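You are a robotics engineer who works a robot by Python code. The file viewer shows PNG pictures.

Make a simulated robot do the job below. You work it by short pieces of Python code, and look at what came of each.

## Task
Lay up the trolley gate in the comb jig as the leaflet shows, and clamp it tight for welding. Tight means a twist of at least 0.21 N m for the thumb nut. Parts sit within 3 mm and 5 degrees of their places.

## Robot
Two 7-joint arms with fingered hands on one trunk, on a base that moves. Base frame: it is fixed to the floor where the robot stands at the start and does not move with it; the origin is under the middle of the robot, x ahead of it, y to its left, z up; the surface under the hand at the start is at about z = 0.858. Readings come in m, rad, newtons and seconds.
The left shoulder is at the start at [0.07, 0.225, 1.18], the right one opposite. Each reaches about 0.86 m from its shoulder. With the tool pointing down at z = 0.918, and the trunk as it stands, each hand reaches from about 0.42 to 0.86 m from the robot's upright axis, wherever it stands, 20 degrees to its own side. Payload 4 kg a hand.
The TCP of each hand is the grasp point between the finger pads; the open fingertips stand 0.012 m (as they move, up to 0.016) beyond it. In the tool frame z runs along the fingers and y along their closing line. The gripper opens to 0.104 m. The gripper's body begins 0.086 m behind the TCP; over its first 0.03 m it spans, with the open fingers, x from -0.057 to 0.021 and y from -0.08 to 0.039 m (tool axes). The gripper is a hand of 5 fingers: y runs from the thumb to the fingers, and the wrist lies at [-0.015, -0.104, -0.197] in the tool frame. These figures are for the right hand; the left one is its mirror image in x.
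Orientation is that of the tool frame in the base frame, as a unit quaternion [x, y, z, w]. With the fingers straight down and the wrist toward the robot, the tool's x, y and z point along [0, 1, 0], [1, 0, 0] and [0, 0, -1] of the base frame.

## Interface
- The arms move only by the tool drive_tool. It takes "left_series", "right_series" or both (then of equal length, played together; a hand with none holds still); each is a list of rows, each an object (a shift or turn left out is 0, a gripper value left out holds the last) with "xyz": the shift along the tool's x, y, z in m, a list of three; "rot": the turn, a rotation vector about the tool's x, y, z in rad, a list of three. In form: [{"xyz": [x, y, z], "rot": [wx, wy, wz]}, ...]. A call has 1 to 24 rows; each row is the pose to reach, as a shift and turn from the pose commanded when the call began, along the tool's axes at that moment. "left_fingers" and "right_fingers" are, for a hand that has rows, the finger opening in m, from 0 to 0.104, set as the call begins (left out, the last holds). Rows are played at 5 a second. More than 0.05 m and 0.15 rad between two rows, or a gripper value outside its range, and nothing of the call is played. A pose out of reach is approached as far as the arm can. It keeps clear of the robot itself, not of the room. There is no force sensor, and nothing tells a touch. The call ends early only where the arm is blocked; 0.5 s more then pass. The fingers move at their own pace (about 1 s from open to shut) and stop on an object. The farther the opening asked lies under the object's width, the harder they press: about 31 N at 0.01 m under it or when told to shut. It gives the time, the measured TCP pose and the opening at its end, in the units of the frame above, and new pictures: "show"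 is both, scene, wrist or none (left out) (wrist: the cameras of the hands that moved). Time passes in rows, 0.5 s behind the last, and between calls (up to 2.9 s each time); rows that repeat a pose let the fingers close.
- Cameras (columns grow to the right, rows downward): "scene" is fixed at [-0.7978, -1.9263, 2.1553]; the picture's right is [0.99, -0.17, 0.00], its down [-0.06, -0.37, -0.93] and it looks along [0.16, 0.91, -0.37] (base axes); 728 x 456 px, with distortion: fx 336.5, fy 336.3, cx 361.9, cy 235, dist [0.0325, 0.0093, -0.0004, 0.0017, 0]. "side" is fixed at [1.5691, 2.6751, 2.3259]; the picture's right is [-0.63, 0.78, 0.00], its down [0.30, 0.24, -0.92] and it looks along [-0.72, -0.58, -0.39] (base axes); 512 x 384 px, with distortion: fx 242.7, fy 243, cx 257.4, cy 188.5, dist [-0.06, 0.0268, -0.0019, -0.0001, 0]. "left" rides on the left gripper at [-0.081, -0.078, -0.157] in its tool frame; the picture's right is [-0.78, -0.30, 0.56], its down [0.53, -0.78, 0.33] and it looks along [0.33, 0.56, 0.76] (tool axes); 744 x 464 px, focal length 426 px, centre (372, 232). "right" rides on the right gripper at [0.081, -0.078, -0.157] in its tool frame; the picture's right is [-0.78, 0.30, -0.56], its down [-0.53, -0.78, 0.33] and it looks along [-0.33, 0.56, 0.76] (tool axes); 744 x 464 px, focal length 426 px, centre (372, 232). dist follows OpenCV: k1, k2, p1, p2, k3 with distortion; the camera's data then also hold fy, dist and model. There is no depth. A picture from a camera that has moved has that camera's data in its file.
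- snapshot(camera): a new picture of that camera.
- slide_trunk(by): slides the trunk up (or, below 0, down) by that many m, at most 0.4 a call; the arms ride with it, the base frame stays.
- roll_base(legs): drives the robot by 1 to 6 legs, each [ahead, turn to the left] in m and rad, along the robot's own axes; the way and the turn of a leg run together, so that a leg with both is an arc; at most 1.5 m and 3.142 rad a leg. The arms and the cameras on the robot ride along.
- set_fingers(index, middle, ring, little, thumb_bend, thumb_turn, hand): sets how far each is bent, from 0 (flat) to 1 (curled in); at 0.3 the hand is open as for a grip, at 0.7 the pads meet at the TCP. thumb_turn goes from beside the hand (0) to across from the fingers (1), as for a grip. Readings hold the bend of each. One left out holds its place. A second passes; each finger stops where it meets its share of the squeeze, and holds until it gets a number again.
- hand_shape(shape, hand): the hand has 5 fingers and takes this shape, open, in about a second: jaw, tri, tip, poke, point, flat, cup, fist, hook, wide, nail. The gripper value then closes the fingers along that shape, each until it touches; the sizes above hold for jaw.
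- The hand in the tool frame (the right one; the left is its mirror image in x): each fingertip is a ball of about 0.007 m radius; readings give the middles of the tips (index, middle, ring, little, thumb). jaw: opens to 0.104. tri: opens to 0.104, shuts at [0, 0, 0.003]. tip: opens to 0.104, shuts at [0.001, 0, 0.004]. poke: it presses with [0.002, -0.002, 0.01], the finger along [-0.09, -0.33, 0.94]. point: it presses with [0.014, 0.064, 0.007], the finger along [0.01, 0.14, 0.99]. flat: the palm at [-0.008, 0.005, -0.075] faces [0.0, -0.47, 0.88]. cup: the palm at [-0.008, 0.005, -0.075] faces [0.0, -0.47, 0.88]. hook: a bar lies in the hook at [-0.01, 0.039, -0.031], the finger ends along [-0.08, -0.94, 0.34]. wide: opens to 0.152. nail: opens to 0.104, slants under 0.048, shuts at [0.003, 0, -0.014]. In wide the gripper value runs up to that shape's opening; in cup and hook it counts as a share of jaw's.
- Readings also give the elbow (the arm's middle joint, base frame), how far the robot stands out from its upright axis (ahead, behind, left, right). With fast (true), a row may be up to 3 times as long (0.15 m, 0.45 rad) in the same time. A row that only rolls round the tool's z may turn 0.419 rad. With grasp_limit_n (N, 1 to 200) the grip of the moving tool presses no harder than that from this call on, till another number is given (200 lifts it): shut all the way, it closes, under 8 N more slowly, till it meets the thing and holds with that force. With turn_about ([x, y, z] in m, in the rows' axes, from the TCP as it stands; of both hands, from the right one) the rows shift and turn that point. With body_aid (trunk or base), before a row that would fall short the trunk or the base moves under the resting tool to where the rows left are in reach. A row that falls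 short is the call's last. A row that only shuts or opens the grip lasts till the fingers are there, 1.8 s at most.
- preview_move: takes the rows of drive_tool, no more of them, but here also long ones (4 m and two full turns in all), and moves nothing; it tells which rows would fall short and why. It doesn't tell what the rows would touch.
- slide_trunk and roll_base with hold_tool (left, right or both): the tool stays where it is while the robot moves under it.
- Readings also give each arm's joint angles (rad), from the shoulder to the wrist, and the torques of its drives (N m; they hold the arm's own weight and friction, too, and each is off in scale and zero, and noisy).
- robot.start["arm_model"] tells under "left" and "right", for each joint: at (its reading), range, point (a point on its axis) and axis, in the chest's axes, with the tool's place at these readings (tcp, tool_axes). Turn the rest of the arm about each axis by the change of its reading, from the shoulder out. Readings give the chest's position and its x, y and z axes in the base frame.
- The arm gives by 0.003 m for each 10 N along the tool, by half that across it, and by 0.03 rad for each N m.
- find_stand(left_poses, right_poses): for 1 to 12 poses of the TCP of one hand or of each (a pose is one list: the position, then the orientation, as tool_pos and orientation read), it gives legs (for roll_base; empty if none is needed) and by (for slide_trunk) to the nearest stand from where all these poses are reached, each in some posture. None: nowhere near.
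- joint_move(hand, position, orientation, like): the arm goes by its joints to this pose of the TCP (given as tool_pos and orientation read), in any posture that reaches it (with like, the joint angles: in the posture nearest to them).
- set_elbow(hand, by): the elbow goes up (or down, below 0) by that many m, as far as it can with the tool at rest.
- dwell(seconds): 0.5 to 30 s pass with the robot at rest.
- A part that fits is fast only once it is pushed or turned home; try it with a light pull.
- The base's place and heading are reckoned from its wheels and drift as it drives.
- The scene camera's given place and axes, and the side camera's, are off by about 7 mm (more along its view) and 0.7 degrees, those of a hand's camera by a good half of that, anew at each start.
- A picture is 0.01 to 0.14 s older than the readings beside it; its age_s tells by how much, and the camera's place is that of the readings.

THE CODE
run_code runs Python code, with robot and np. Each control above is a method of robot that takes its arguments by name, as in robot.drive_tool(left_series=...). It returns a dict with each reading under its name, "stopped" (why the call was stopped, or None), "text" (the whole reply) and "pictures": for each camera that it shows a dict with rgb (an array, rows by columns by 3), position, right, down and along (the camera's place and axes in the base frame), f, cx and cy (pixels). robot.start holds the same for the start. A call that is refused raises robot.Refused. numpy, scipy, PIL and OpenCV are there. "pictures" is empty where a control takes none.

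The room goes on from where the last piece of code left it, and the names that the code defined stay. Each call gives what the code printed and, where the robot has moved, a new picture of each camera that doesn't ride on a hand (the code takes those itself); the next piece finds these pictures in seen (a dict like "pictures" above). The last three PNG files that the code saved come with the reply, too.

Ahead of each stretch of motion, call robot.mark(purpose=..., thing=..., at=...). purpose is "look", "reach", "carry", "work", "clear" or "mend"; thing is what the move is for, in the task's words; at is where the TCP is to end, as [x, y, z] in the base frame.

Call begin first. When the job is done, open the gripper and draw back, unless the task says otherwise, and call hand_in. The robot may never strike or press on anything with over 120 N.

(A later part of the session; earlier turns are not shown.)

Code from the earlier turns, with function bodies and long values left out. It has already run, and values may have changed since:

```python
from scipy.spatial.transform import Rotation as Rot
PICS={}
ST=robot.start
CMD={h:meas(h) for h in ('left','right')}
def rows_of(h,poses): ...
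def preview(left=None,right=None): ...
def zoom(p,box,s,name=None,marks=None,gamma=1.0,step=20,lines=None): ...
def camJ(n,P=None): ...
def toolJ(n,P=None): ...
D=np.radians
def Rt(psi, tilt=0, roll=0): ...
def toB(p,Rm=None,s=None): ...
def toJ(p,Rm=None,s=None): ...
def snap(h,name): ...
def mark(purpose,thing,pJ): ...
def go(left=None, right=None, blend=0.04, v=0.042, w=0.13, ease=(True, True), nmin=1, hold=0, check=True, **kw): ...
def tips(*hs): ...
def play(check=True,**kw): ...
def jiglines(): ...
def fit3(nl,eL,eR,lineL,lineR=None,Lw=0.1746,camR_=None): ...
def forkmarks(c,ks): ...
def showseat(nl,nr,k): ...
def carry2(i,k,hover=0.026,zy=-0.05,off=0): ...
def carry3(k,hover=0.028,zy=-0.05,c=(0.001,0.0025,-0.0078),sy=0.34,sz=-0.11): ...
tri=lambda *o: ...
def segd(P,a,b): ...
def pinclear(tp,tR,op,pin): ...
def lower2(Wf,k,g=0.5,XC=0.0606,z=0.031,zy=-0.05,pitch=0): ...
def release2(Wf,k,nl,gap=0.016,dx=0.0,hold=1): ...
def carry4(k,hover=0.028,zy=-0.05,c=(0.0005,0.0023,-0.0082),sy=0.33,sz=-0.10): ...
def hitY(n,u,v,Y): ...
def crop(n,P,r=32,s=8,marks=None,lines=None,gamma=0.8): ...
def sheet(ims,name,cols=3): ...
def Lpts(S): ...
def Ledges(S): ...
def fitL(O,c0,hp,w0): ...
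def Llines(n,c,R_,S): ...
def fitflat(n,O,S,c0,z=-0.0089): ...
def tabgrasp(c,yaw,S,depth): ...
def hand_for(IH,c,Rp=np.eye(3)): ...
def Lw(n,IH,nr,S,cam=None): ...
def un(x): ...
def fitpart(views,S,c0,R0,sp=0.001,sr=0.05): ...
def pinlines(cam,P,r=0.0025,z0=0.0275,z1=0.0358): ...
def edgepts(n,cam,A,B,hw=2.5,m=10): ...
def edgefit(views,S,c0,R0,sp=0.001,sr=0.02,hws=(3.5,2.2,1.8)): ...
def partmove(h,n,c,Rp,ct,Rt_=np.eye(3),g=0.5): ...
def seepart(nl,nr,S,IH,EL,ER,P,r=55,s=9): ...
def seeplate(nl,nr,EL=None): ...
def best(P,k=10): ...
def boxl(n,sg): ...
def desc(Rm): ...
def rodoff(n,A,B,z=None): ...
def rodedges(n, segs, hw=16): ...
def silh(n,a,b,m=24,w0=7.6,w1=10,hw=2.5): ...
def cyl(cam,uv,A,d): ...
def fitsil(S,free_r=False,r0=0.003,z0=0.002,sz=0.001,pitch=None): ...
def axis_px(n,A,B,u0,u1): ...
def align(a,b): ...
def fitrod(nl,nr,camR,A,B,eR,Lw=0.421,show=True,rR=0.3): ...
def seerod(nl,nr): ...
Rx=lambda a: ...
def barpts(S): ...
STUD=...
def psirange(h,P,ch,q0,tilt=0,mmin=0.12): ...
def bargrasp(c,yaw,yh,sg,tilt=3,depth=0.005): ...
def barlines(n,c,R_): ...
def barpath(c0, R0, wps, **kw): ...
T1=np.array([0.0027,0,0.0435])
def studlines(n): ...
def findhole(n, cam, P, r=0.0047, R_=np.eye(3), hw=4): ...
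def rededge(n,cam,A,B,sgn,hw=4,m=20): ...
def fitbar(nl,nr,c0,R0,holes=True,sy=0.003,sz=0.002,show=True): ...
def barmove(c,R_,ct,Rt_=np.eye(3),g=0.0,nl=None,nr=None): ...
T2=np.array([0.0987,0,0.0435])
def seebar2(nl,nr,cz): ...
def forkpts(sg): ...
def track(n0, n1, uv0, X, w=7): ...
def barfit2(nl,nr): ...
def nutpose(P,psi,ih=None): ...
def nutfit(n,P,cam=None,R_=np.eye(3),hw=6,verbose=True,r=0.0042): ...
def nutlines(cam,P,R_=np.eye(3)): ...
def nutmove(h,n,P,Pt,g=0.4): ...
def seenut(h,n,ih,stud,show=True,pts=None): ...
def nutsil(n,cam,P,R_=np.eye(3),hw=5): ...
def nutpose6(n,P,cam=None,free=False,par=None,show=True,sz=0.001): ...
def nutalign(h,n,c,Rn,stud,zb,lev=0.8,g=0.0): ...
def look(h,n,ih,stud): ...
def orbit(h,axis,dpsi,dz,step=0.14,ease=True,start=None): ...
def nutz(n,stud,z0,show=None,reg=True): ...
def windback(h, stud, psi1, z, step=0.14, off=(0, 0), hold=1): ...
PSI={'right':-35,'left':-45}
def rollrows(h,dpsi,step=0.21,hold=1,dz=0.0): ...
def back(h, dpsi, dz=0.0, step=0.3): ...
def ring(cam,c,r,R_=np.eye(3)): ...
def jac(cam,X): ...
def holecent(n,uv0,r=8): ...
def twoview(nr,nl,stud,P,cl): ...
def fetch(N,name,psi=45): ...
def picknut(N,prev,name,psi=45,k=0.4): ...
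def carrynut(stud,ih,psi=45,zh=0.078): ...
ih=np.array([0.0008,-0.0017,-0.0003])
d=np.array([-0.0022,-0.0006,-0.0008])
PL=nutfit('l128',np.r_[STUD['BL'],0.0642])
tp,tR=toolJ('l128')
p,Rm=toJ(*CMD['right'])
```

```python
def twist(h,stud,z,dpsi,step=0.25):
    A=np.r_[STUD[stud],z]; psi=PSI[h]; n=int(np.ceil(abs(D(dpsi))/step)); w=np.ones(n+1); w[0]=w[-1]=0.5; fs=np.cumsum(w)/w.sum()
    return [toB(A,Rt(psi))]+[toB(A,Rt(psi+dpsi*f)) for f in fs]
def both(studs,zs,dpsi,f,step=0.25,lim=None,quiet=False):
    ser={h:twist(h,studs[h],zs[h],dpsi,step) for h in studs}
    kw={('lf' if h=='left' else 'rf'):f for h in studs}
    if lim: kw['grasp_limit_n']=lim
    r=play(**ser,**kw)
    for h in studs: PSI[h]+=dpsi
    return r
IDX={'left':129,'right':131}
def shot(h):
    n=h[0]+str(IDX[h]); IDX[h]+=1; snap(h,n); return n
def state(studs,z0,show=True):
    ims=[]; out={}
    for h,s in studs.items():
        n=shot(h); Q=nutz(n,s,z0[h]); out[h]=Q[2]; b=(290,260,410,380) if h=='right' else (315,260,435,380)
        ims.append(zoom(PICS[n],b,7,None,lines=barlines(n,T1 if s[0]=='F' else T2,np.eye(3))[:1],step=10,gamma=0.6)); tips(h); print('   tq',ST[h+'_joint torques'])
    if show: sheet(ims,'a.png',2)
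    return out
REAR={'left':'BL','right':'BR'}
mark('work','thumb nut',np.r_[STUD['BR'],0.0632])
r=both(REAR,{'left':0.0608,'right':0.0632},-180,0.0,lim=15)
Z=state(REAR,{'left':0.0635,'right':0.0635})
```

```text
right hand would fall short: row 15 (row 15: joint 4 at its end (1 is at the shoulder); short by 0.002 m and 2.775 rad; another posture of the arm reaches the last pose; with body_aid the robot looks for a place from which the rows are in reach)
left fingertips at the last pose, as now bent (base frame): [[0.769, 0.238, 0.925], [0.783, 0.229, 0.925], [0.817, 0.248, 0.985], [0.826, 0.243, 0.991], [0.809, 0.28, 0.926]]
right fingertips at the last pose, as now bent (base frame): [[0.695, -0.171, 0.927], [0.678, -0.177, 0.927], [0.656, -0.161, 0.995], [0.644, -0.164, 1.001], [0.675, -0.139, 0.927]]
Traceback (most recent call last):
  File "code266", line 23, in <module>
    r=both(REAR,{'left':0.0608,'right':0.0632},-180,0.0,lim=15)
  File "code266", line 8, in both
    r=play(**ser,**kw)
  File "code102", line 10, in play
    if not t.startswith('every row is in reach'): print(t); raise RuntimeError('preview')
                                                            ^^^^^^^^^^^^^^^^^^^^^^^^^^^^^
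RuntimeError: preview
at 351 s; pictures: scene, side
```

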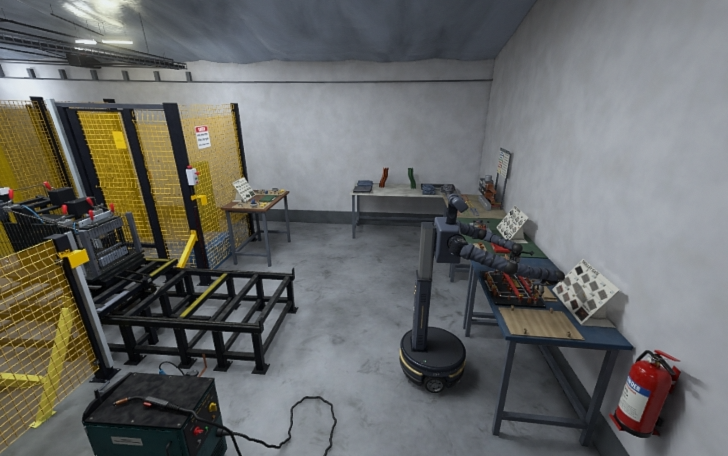

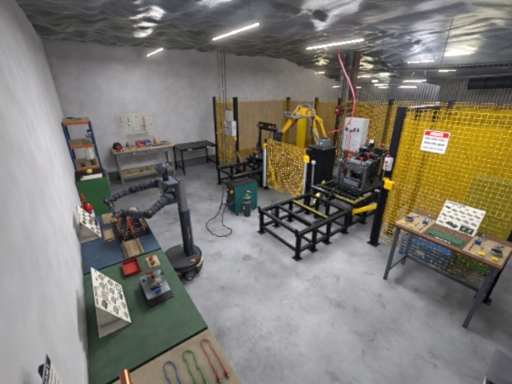

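```python
_rows_of=rows_of
def rows_of(h,poses):
    rows=_rows_of(h,poses); prev=np.zeros(3)
    for r_ in rows:
        v=np.array(r_['rot'],float); n=np.linalg.norm(v)
        if n>1.5:
            alt=v-2*np.pi*v/n
            if np.linalg.norm(alt-prev)<np.linalg.norm(v-prev): v=alt
        r_['rot']=[float(x) for x in v]; prev=v
    return rows
print([np.round(r_['rot'],3).tolist() for r_ in _rows_of('right',twist('right','BR',0.0632,-180))][-3:])
for d in (-180,-185,-190,-200):
    print(d,preview(left=twist('left','BL',0.0608,d),right=twist('right','BR',0.0632,d)).split('fingertips')[0][:400])
```

```text
[[0.0, 0.0, 2.779], [0.0, 0.0, 3.021], [-0.0, -0.0, -3.142]]
-180 every row is in reach
left 
-185 every row is in reach
left 
-190 every row is in reach
left 
-200 every row is in reach
left
at 351 s; pictures: scene, side
```

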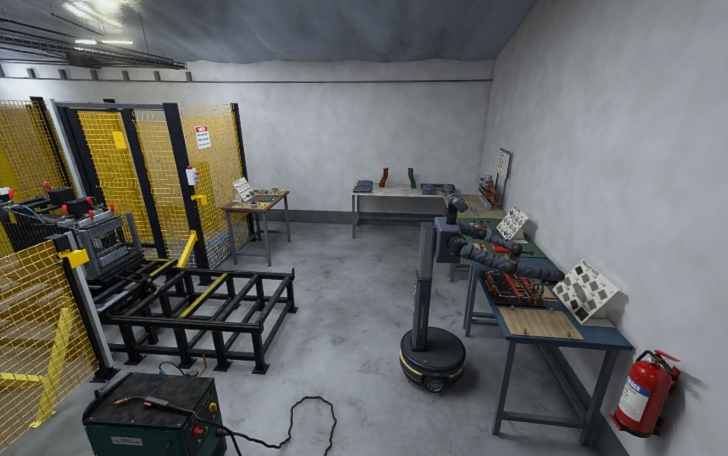

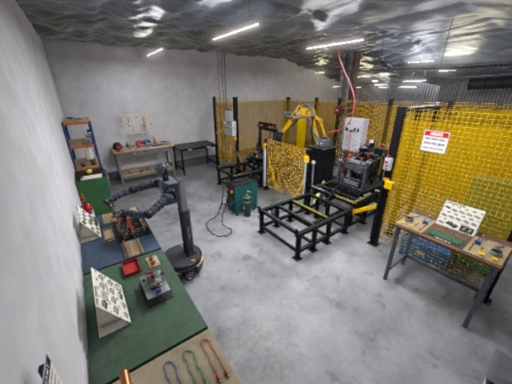

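```python
mark('work','thumb nut',np.r_[STUD['BR'],0.0632])
r=both(REAR,{'left':0.0608,'right':0.0632},-180,0.0,lim=15)
Z=state(REAR,{'left':0.0635,'right':0.0635})
```

```text
left t 355.1 pos [0.7914 0.2552 0.93  ] err mm [-0.2 -0.7  2.7] rot err [-0.003  0.003 -0.004] gap 0.0199 q [1.293, 0.391, -1.339, 0.675, 1.962, -1.541, -1.733] stopped None
right t 355.1 pos [ 0.6807 -0.1612  0.9284] err mm [ 0.2 -1.3 -1.3] rot err [0.001 0.004 0.004] gap 0.0214 q [1.332, 0.613, -1.595, 1.51, 0.799, -1.677, 2.009] stopped None
l129 t 355.1 nut top z 63.2 side 0.6 in hand [-0.1 -0.7 -0.5] hand [ 99.1 214.8  62.7] [-110.2    0.3   -0.1]
left 0.0199 [[-8.8, 15.9, 4.3], [8.9, 16.5, 3.8], [-0.4, -19.9, 3.1]] [0.63, 0.63, 1.0, 1.0, 0.61, 1.0]
   tq [22.4, 2.01, 4.64, 1.13, 0.33, -0.58, 0.06]
r131 t 355.1 nut top z 62.0 side 0.1 in hand [-0.  -1.1  1. ] hand [  99.4 -216.2   63. ] [-59.8  -0.1  -0.2]
right 0.0214 [[8.9, 16.1, 3.4], [-9.4, 15.8, 3.7], [0.1, -19.9, 2.5]] [0.64, 0.64, 1.0, 1.0, 0.61, 1.0]
   tq [17.16, 2.54, 5.67, 1.04, -0.19, -0.53, -0.37]
at 355 s; pictures: scene, side, a.png
```

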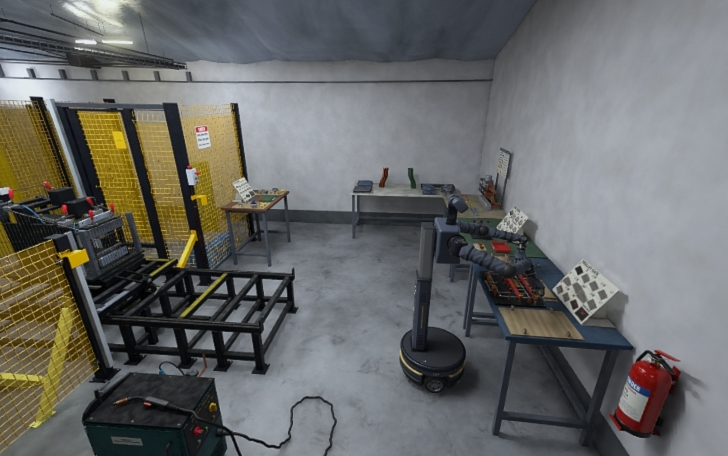

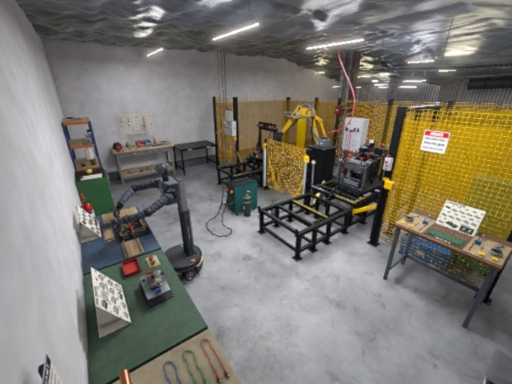

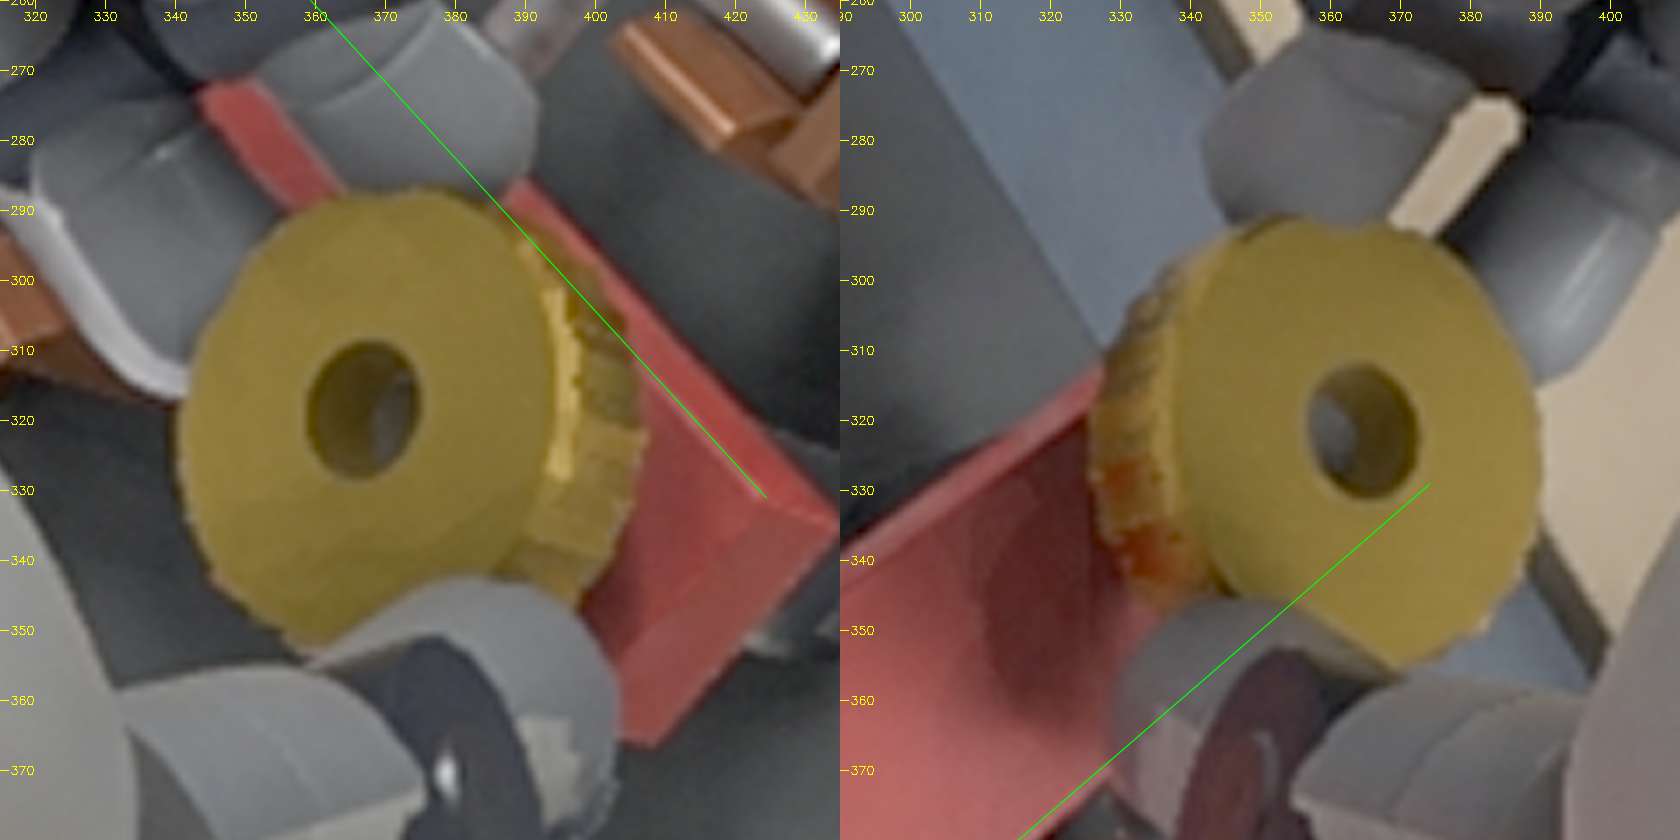

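```python
ZOFF={'left':-0.0042,'right':-0.0018}
def cycle(studs,top,dpsi=180,lim=15,show=False):
    zs={h:top[h]+ZOFF[h] for h in studs}
    both(studs,zs,dpsi,0.040,step=0.30); z1=state(studs,top,show=False)
    both(studs,zs,-dpsi,0.0,step=0.25,lim=lim); z2=state(studs,top,show=show)
    return z1,z2
cycle(REAR,{'left':0.0632,'right':0.0632})
cycle(REAR,{'left':0.0626,'right':0.0626},show=True)
```

```text
left t 358.2 pos [0.7909 0.2567 0.9281] err mm [-0.7  0.8  2.6] rot err [-0.004 -0.005  0.003] gap 0.0409 q [1.203, 0.365, -1.381, 1.325, 0.658, -1.861, 2.051] stopped None
right t 358.2 pos [ 0.6802 -0.1588  0.9276] err mm [-0.3  1.1 -0.3] rot err [0.002 0.    0.002] gap 0.0401 q [1.34, 0.471, -1.497, 0.602, 2.08, -1.634, -1.974] stopped None
l130 t 358.2 nut top z 64.2 side 0.6 in hand [-1.4 -0.3 -2.7] hand [ 98.1 216.2  61.5] [70.1 -0.  -0.3]
left 0.0409 [[-9.4, 26.9, 3.9], [8.1, 27.2, 3.4], [0.2, -28.3, 2.5]] [0.54, 0.55, 0.95, 0.96, 0.54, 1.0]
   tq [19.66, -0.49, 5.3, 1.89, -0.73, -0.29, 0.02]
r132 t 358.2 nut top z 64.1 side 0.2 in hand [ 0.9 -2.1 -2.6] hand [  98.6 -213.    61.4] [120.1   0.1  -0.1]
right 0.0401 [[8.1, 26.9, 4.9], [-9.5, 27.0, 4.1], [0.2, -28.9, 2.9]] [0.55, 0.55, 0.95, 0.96, 0.55, 1.0]
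   tq [21.8, 1.92, 3.64, 0.38, 0.68, -0.63, -0.29]
left t 362.5 pos [0.7928 0.2551 0.9259] err mm [ 1.2 -0.8  0.4] rot err [-0.006  0.002  0.005] gap 0.0211 q [1.288, 0.393, -1.351, 0.674, 1.97, -1.525, -1.738] stopped None
right t 362.5 pos [ 0.681  -0.16    0.9274] err mm [ 0.5 -0.1 -0.5] rot err [-0.004  0.001  0.002] gap 0.0204 q [1.325, 0.607, -1.602, 1.506, 0.792, -1.674, 2.021] stopped None
l131 t 362.5 nut top z 62.3 side 0.6 in hand [-0.1 -0.6 -2.3] hand [ 99.1 214.9  60. ] [-109.8    0.3    0. ]
left 0.0211 [[-9.4, 15.9, 4.0], [8.4, 16.9, 2.9], [0.7, -19.9, 3.4]] [0.63, 0.63, 1.0, 1.0, 0.61, 1.0]
   tq [21.53, -0.07, 4.2, 1.79, 0.64, -0.55, 0.16]
r133 t 362.5 nut top z 60.1 side 0.1 in hand [-0.8  0.2  1.1] hand [  99.2 -214.6   61.2] [-59.9   0.1  -0.1]
right 0.0204 [[8.5, 17.3, 3.6], [-9.3, 16.1, 4.0], [0.5, -20.0, 3.8]] [0.62, 0.63, 1.0, 1.0, 0.61, 1.0]
   tq [19.3, -0.18, 6.94, 1.12, -0.33, -0.37, -0.35]
left t 367.3 pos [0.7923 0.2575 0.9263] err mm [0.7 1.6 1.4] rot err [-0.001 -0.004  0.001] gap 0.04 q [1.211, 0.368, -1.398, 1.319, 0.674, -1.85, 2.056] stopped None
right t 367.3 pos [ 0.681  -0.1597  0.9267] err mm [ 0.5  0.2 -0.6] rot err [ 0.     0.    -0.002] gap 0.0394 q [1.342, 0.468, -1.504, 0.595, 2.086, -1.632, -1.972] stopped None
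l132 t 367.3 nut top z 62.0 side 0.1 in hand [-0.9 -1.5 -2.7] hand [ 98.5 216.9  59.3] [70.   0.  -0.3]
left 0.04 [[-8.8, 26.3, 3.6], [8.4, 26.9, 4.4], [-0.5, -28.1, 3.2]] [0.54, 0.55, 0.95, 0.96, 0.54, 1.0]
   tq [18.79, 0.33, 5.64, 2.2, -0.82, -0.32, 0.04]
r134 t 367.3 nut top z 63.6 side 0.4 in hand [ 1.3 -1.2 -2.7] hand [  99.7 -213.6   60.9] [119.9   0.    0. ]
right 0.0394 [[8.6, 26.3, 3.9], [-7.9, 26.2, 3.7], [-0.7, -28.2, 3.3]] [0.54, 0.54, 0.95, 0.96, 0.54, 1.0]
   tq [21.56, 2.67, 3.88, 0.52, 0.76, -0.55, -0.31]
left t 371.8 pos [0.7926 0.2541 0.9271] err mm [ 1.  -1.8  2.2] rot err [-0.007 -0.002  0.001] gap 0.0187 q [1.293, 0.396, -1.363, 0.679, 1.981, -1.518, -1.744] stopped None
right t 371.8 pos [ 0.6814 -0.1603  0.9267] err mm [ 0.9 -0.4 -0.6] rot err [0.001 0.004 0.   ] gap 0.0195 q [1.34, 0.607, -1.621, 1.504, 0.812, -1.663, 2.026] stopped None
l133 t 371.8 nut top z 61.9 side 0.7 in hand [-0.8 -0.5 -1.8] hand [ 99.9 214.8  60.1] [-110.     0.1    0.3]
left 0.0187 [[-9.7, 16.0, 5.2], [8.9, 14.7, 4.8], [0.1, -19.8, 2.7]] [0.62, 0.64, 1.0, 1.0, 0.61, 1.0]
   tq [22.76, 3.4, 3.92, 0.06, -0.32, -0.54, 0.03]
r135 t 371.8 nut top z 60.7 side 0.0 in hand [-0.3 -0.9  0.5] hand [  99.4 -215.8   61.2] [-60.   -0.1  -0.2]
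right 0.0195 [[8.8, 15.9, 3.7], [-8.8, 16.0, 4.2], [-0.6, -19.8, 2.9]] [0.63, 0.64, 1.0, 1.0, 0.6, 1.0]
   tq [17.57, 2.33, 5.83, 0.55, -0.1, -0.92, -0.37]
at 372 s; pictures: scene, side, a.png
```

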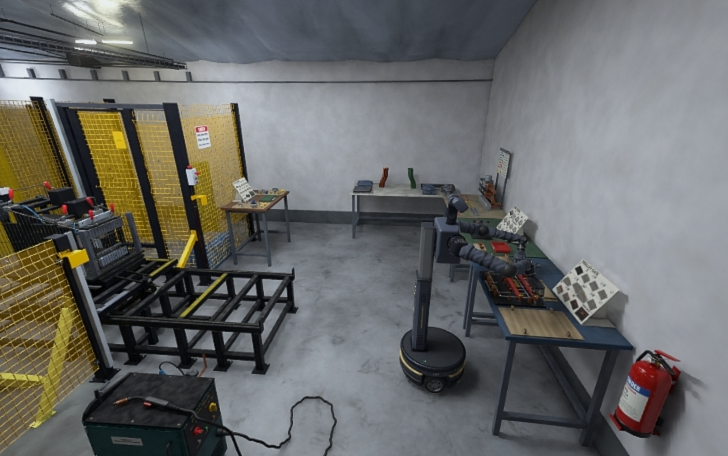

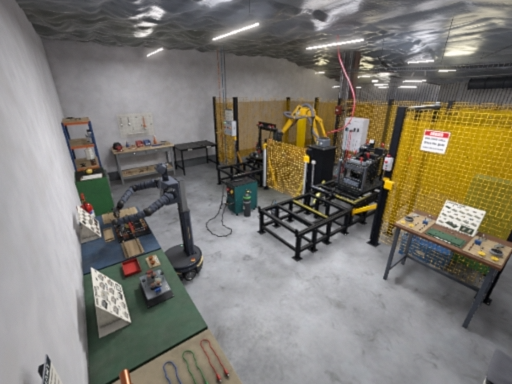

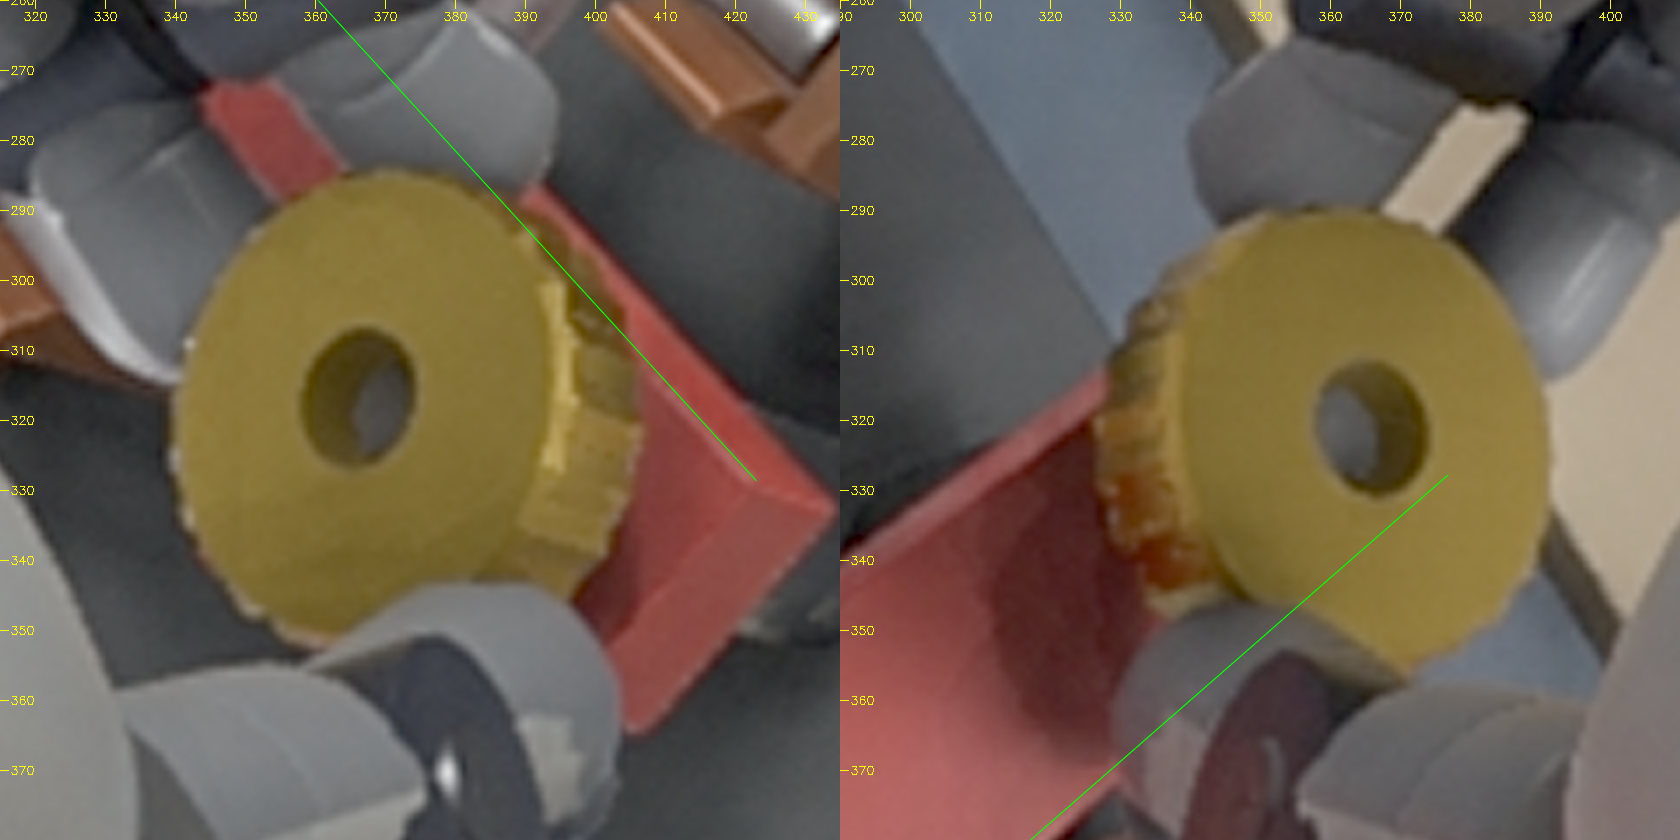

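```python
ZMIN={'left':0.0563,'right':0.0578}
def cycle(studs,top,dpsi=180,lim=15,show=False,look=False):
    zs={h:max(top[h]+ZOFF[h],ZMIN[h]) for h in studs}
    both(studs,zs,dpsi,0.040,step=0.30)
    both(studs,zs,-dpsi,0.0,step=0.25,lim=lim)
    if look or show: return state(studs,top,show=show)
for k,t in enumerate((0.0621,0.0615,0.0609,0.0603)):
    cycle(REAR,{'left':t,'right':t},show=(k==3))
```

```text
left t 376.4 pos [0.7917 0.2561 0.9275] err mm [0.1 0.2 3.1] rot err [-0.005 -0.003  0.001] gap 0.0416 q [1.227, 0.367, -1.422, 1.318, 0.696, -1.84, 2.07] stopped None
right t 376.4 pos [ 0.6814 -0.1604  0.9264] err mm [ 0.9 -0.5 -0.4] rot err [ 0.002  0.002 -0.002] gap 0.0403 q [1.33, 0.466, -1.466, 0.59, 2.054, -1.642, -1.976] stopped None
left t 380.9 pos [0.7926 0.2561 0.9254] err mm [1.  0.2 1. ] rot err [-0.005  0.006  0.001] gap 0.021 q [1.295, 0.386, -1.37, 0.656, 1.99, -1.529, -1.752] stopped None
right t 380.9 pos [ 0.6818 -0.16    0.9263] err mm [ 1.3 -0.1 -0.5] rot err [ 0.    -0.002  0.002] gap 0.0207 q [1.312, 0.611, -1.585, 1.508, 0.78, -1.677, 2.016] stopped None
left t 384.9 pos [0.7929 0.2564 0.9254] err mm [1.3 0.5 1.6] rot err [-0.003 -0.001  0.007] gap 0.0419 q [1.225, 0.363, -1.428, 1.306, 0.698, -1.834, 2.073] stopped None
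right t 384.9 pos [ 0.6812 -0.1602  0.9261] err mm [ 0.7 -0.3 -0.1] rot err [ 0.002 -0.002  0.002] gap 0.0401 q [1.335, 0.471, -1.496, 0.6, 2.077, -1.628, -1.979] stopped None
left t 389.3 pos [0.7927 0.2567 0.9234] err mm [ 1.1  0.8 -0.4] rot err [-0.002  0.001  0.003] gap 0.0227 q [1.306, 0.393, -1.415, 0.665, 2.026, -1.506, -1.756] stopped None
right t 389.3 pos [ 0.6817 -0.1603  0.9258] err mm [ 1.2 -0.4 -0.4] rot err [-0.002  0.002  0.   ] gap 0.0208 q [1.333, 0.606, -1.62, 1.503, 0.801, -1.66, 2.028] stopped None
left t 393.5 pos [0.7933 0.2553 0.9252] err mm [ 1.7 -0.6  2. ] rot err [ 0.001 -0.004  0.003] gap 0.0397 q [1.258, 0.368, -1.478, 1.311, 0.74, -1.819, 2.094] stopped None
right t 393.5 pos [ 0.6805 -0.1609  0.9271] err mm [-0.  -1.   1.5] rot err [0.002 0.    0.004] gap 0.0396 q [1.349, 0.469, -1.536, 0.593, 2.112, -1.625, -1.988] stopped None
left t 398.1 pos [0.7935 0.2563 0.9236] err mm [1.9 0.4 0.4] rot err [-0.001  0.003  0.001] gap 0.021 q [1.307, 0.389, -1.426, 0.661, 2.033, -1.504, -1.758] stopped None
right t 398.1 pos [ 0.6812 -0.1585  0.9256] err mm [0.7 1.4 0. ] rot err [0.001 0.004 0.   ] gap 0.0228 q [1.335, 0.606, -1.623, 1.501, 0.808, -1.658, 2.028] stopped None
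left t 402.1 pos [0.7922 0.2571 0.9248] err mm [0.6 1.2 2. ] rot err [-0.003 -0.003  0.001] gap 0.0402 q [1.264, 0.367, -1.492, 1.307, 0.752, -1.805, 2.1] stopped None
right t 402.1 pos [ 0.6818 -0.1588  0.924 ] err mm [ 1.3  1.1 -1. ] rot err [ 0.006  0.001 -0.002] gap 0.0402 q [1.332, 0.466, -1.496, 0.585, 2.082, -1.63, -1.986] stopped None
left t 406.2 pos [0.7918 0.2572 0.9248] err mm [0.2 1.3 2. ] rot err [-0.007 -0.002  0.003] gap 0.0209 q [1.311, 0.4, -1.428, 0.679, 2.039, -1.499, -1.752] stopped None
right t 406.2 pos [ 0.6805 -0.1591  0.9239] err mm [-0.   0.8 -1.1] rot err [-0.002 -0.     0.   ] gap 0.0212 q [1.312, 0.607, -1.587, 1.51, 0.78, -1.682, 2.019] stopped None
l134 t 406.2 nut top z 59.2 side 0.7 in hand [ 0.3  0.5 -1.8] hand [ 99.2 216.   57.4] [-109.9    0.3    0.3]
left 0.0209 [[-9.4, 16.9, 3.5], [8.9, 17.8, 3.6], [-0.7, -18.3, 2.9]] [0.62, 0.62, 1.0, 1.0, 0.61, 1.0]
   tq [22.52, 1.56, 4.36, 0.65, 0.25, -0.37, 0.0]
r136 t 406.2 nut top z 58.2 side 0.2 in hand [-0.1  0.5  0.1] hand [  98.7 -214.8   58.3] [-60.    0.2  -0. ]
right 0.0212 [[8.9, 18.6, 3.9], [-10.1, 16.5, 2.9], [0.1, -19.7, 3.2]] [0.61, 0.63, 1.0, 1.0, 0.62, 1.0]
   tq [19.51, 3.27, 6.38, 0.07, -0.79, -1.1, -0.35]
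at 406 s; pictures: scene, side, a.png
```

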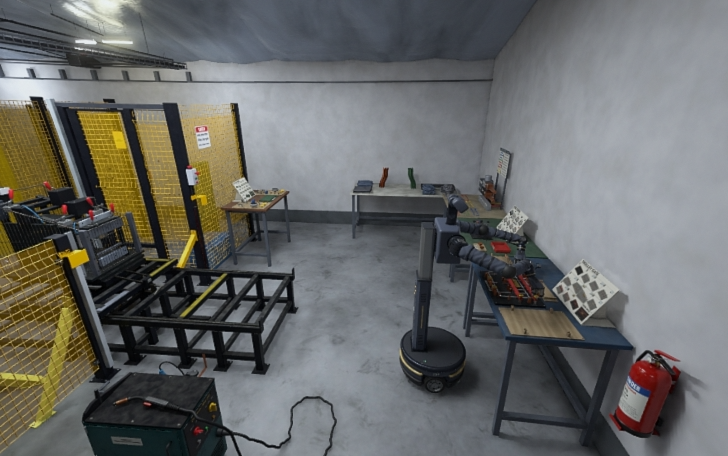

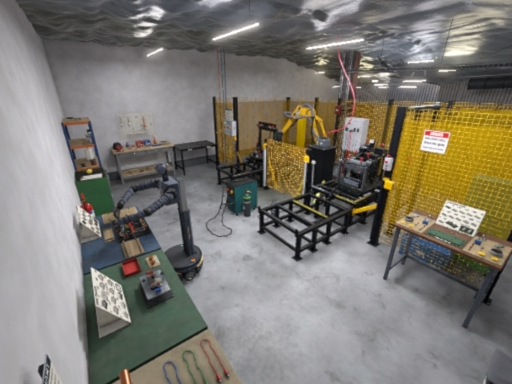

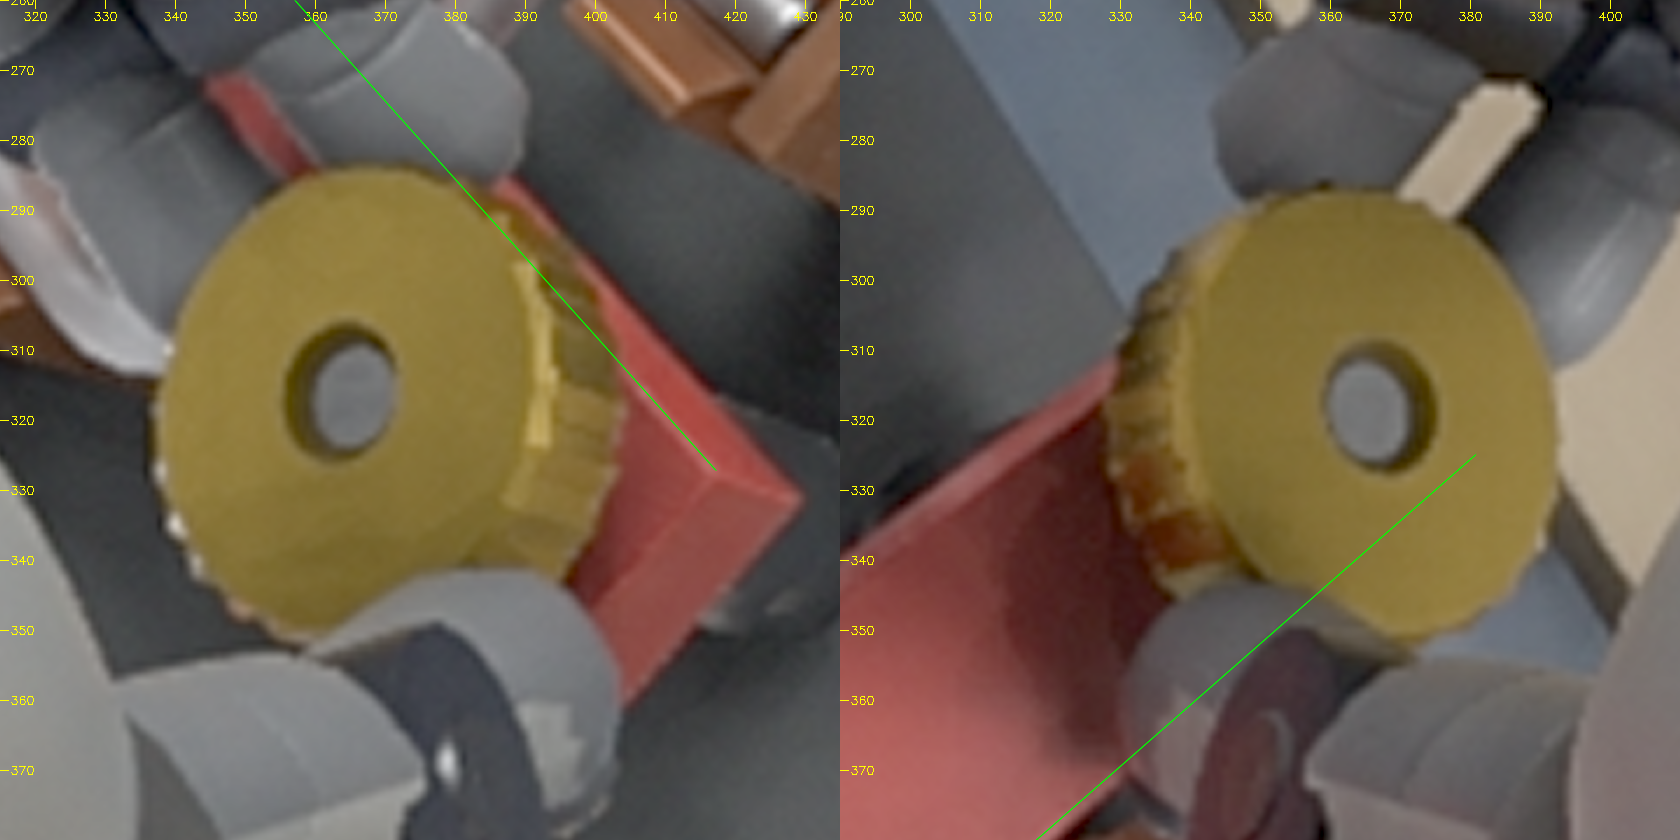

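```python
cycle(REAR,{'left':0.0596,'right':0.0596},show=True)
for h in ('left','right'):
    p,Rm=CMD[h]; q=Rot.from_quat(ST[h+'_orientation']).as_matrix(); print(h,'rot err tool',Rot.from_matrix(Rm.T@q).as_rotvec().round(4))
```

```text
left t 410.2 pos [0.7921 0.2571 0.9251] err mm [0.5 1.2 2.3] rot err [-0.003 -0.001  0.003] gap 0.0398 q [1.276, 0.367, -1.51, 1.306, 0.768, -1.801, 2.108] stopped None
right t 410.2 pos [ 0.6791 -0.1589  0.9241] err mm [-1.4  1.  -0.2] rot err [ 0.006 -0.003  0.   ] gap 0.0399 q [1.328, 0.476, -1.482, 0.611, 2.07, -1.627, -1.974] stopped None
left t 414.7 pos [0.7923 0.2574 0.9252] err mm [0.7 1.5 2.4] rot err [-0.003  0.005 -0.001] gap 0.019 q [1.314, 0.393, -1.435, 0.665, 2.042, -1.506, -1.756] stopped None
right t 414.7 pos [ 0.6819 -0.1591  0.9235] err mm [ 1.4  0.8 -0.8] rot err [ 0.     0.    -0.004] gap 0.0215 q [1.319, 0.602, -1.599, 1.496, 0.791, -1.67, 2.021] stopped None
l135 t 414.7 nut top z 58.6 side 0.8 in hand [ 0.8  0.  -1.2] hand [ 98.7 215.9  57.4] [-110.2    0.1   -0.2]
left 0.019 [[-9.1, 16.0, 5.4], [8.7, 16.9, 4.3], [0.6, -19.1, 3.1]] [0.62, 0.62, 1.0, 1.0, 0.62, 1.0]
   tq [22.58, 1.02, 4.32, 0.64, 0.33, -0.14, 0.0]
r137 t 414.7 nut top z 56.6 side 0.1 in hand [-1.6  0.1  0.9] hand [  99.9 -214.3   57.5] [-60.2   0.   -0. ]
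right 0.0215 [[9.0, 16.3, 4.2], [-9.0, 18.9, 2.7], [-1.3, -19.8, 2.7]] [0.63, 0.62, 1.0, 1.0, 0.62, 1.0]
   tq [18.18, 2.31, 6.03, 0.43, -0.51, -0.84, -0.35]
left rot err tool [-0.005  -0.0026  0.0011]
right rot err tool [0.     0.     0.0039]
at 415 s; pictures: scene, side, a.png
```

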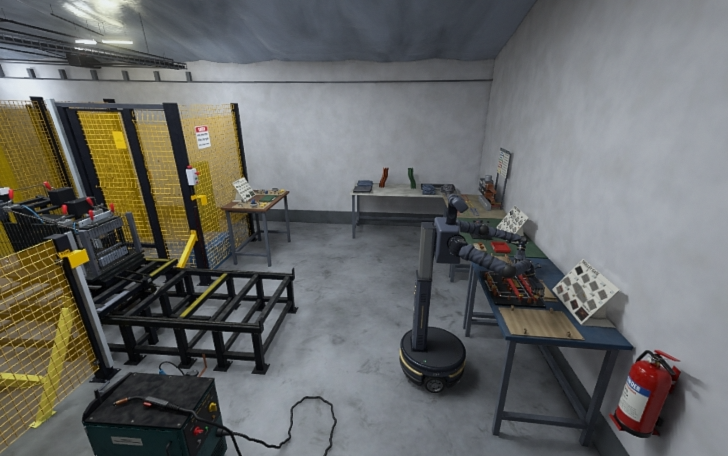

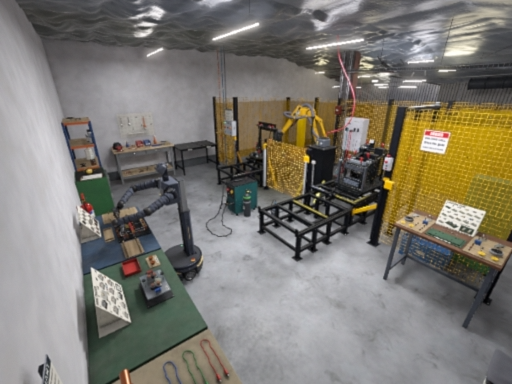

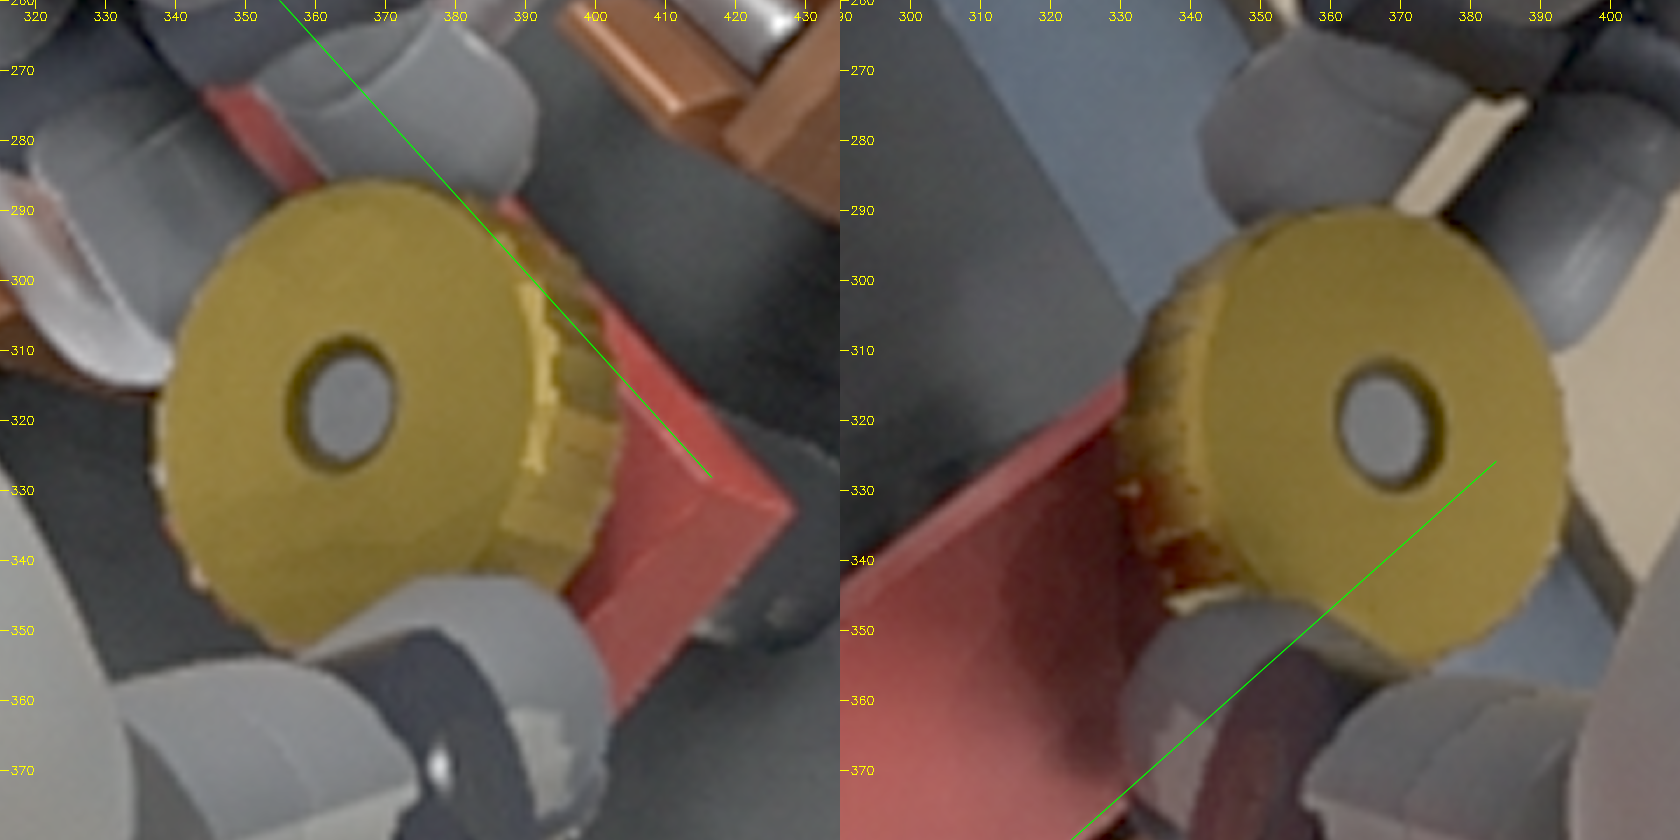

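```python
def roterr():
    for h in ('left','right'):
        p,Rm=CMD[h]; q=Rot.from_quat(ST[h+'_orientation']).as_matrix(); print(h,'rot err tool',Rot.from_matrix(Rm.T@q).as_rotvec().round(4))
cycle(REAR,{'left':0.059,'right':0.059},show=True); roterr()
```

```text
left t 418.8 pos [0.7925 0.2579 0.925 ] err mm [0.9 2.  2.2] rot err [-0.003 -0.003  0.003] gap 0.0406 q [1.286, 0.372, -1.529, 1.314, 0.784, -1.794, 2.121] stopped None
right t 418.8 pos [ 0.6812 -0.1594  0.925 ] err mm [0.7 0.5 0.7] rot err [ 0.001 -0.004  0.004] gap 0.0396 q [1.335, 0.468, -1.496, 0.593, 2.079, -1.63, -1.984] stopped None
left t 423.3 pos [0.7984 0.252  0.9256] err mm [ 6.8 -3.9  2.8] rot err [-0.014 -0.012  0.011] gap 0.0173 q [1.337, 0.394, -1.491, 0.663, 2.1, -1.471, -1.766] stopped None
right t 423.3 pos [ 0.6792 -0.1606  0.9242] err mm [-1.3 -0.7 -0.1] rot err [-0.004  0.001  0.006] gap 0.0206 q [1.302, 0.613, -1.573, 1.517, 0.768, -1.686, 2.007] stopped None
l136 t 423.3 nut top z 58.3 side 0.7 in hand [-6.9 -0.3  1.1] hand [105.8 212.9  59.5] [-109.4    0.2    1.1]
left 0.0173 [[-7.1, 18.4, 4.7], [10.1, 9.0, 2.2], [3.3, -17.4, 2.5]] [0.61, 0.7, 1.0, 1.0, 0.62, 1.0]
   tq [16.88, 2.59, 1.34, 1.72, 0.29, -4.56, 0.63]
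r138 t 423.3 nut top z 56.0 side 0.2 in hand [ 1.4 -0.7  1.3] hand [  97.7 -216.4   57.3] [-59.6   0.2  -0.1]
right 0.0206 [[9.2, 16.1, 3.5], [-9.8, 13.0, 2.7], [-4.3, -20.0, 2.4]] [0.62, 0.66, 1.0, 1.0, 0.62, 1.0]
   tq [22.13, -0.02, 8.33, -0.16, -1.74, 1.24, 0.05]
left rot err tool [-0.0047  0.0183 -0.0109]
right rot err tool [-0.0037 -0.0025 -0.0062]
at 423 s; pictures: scene, side, a.png
```

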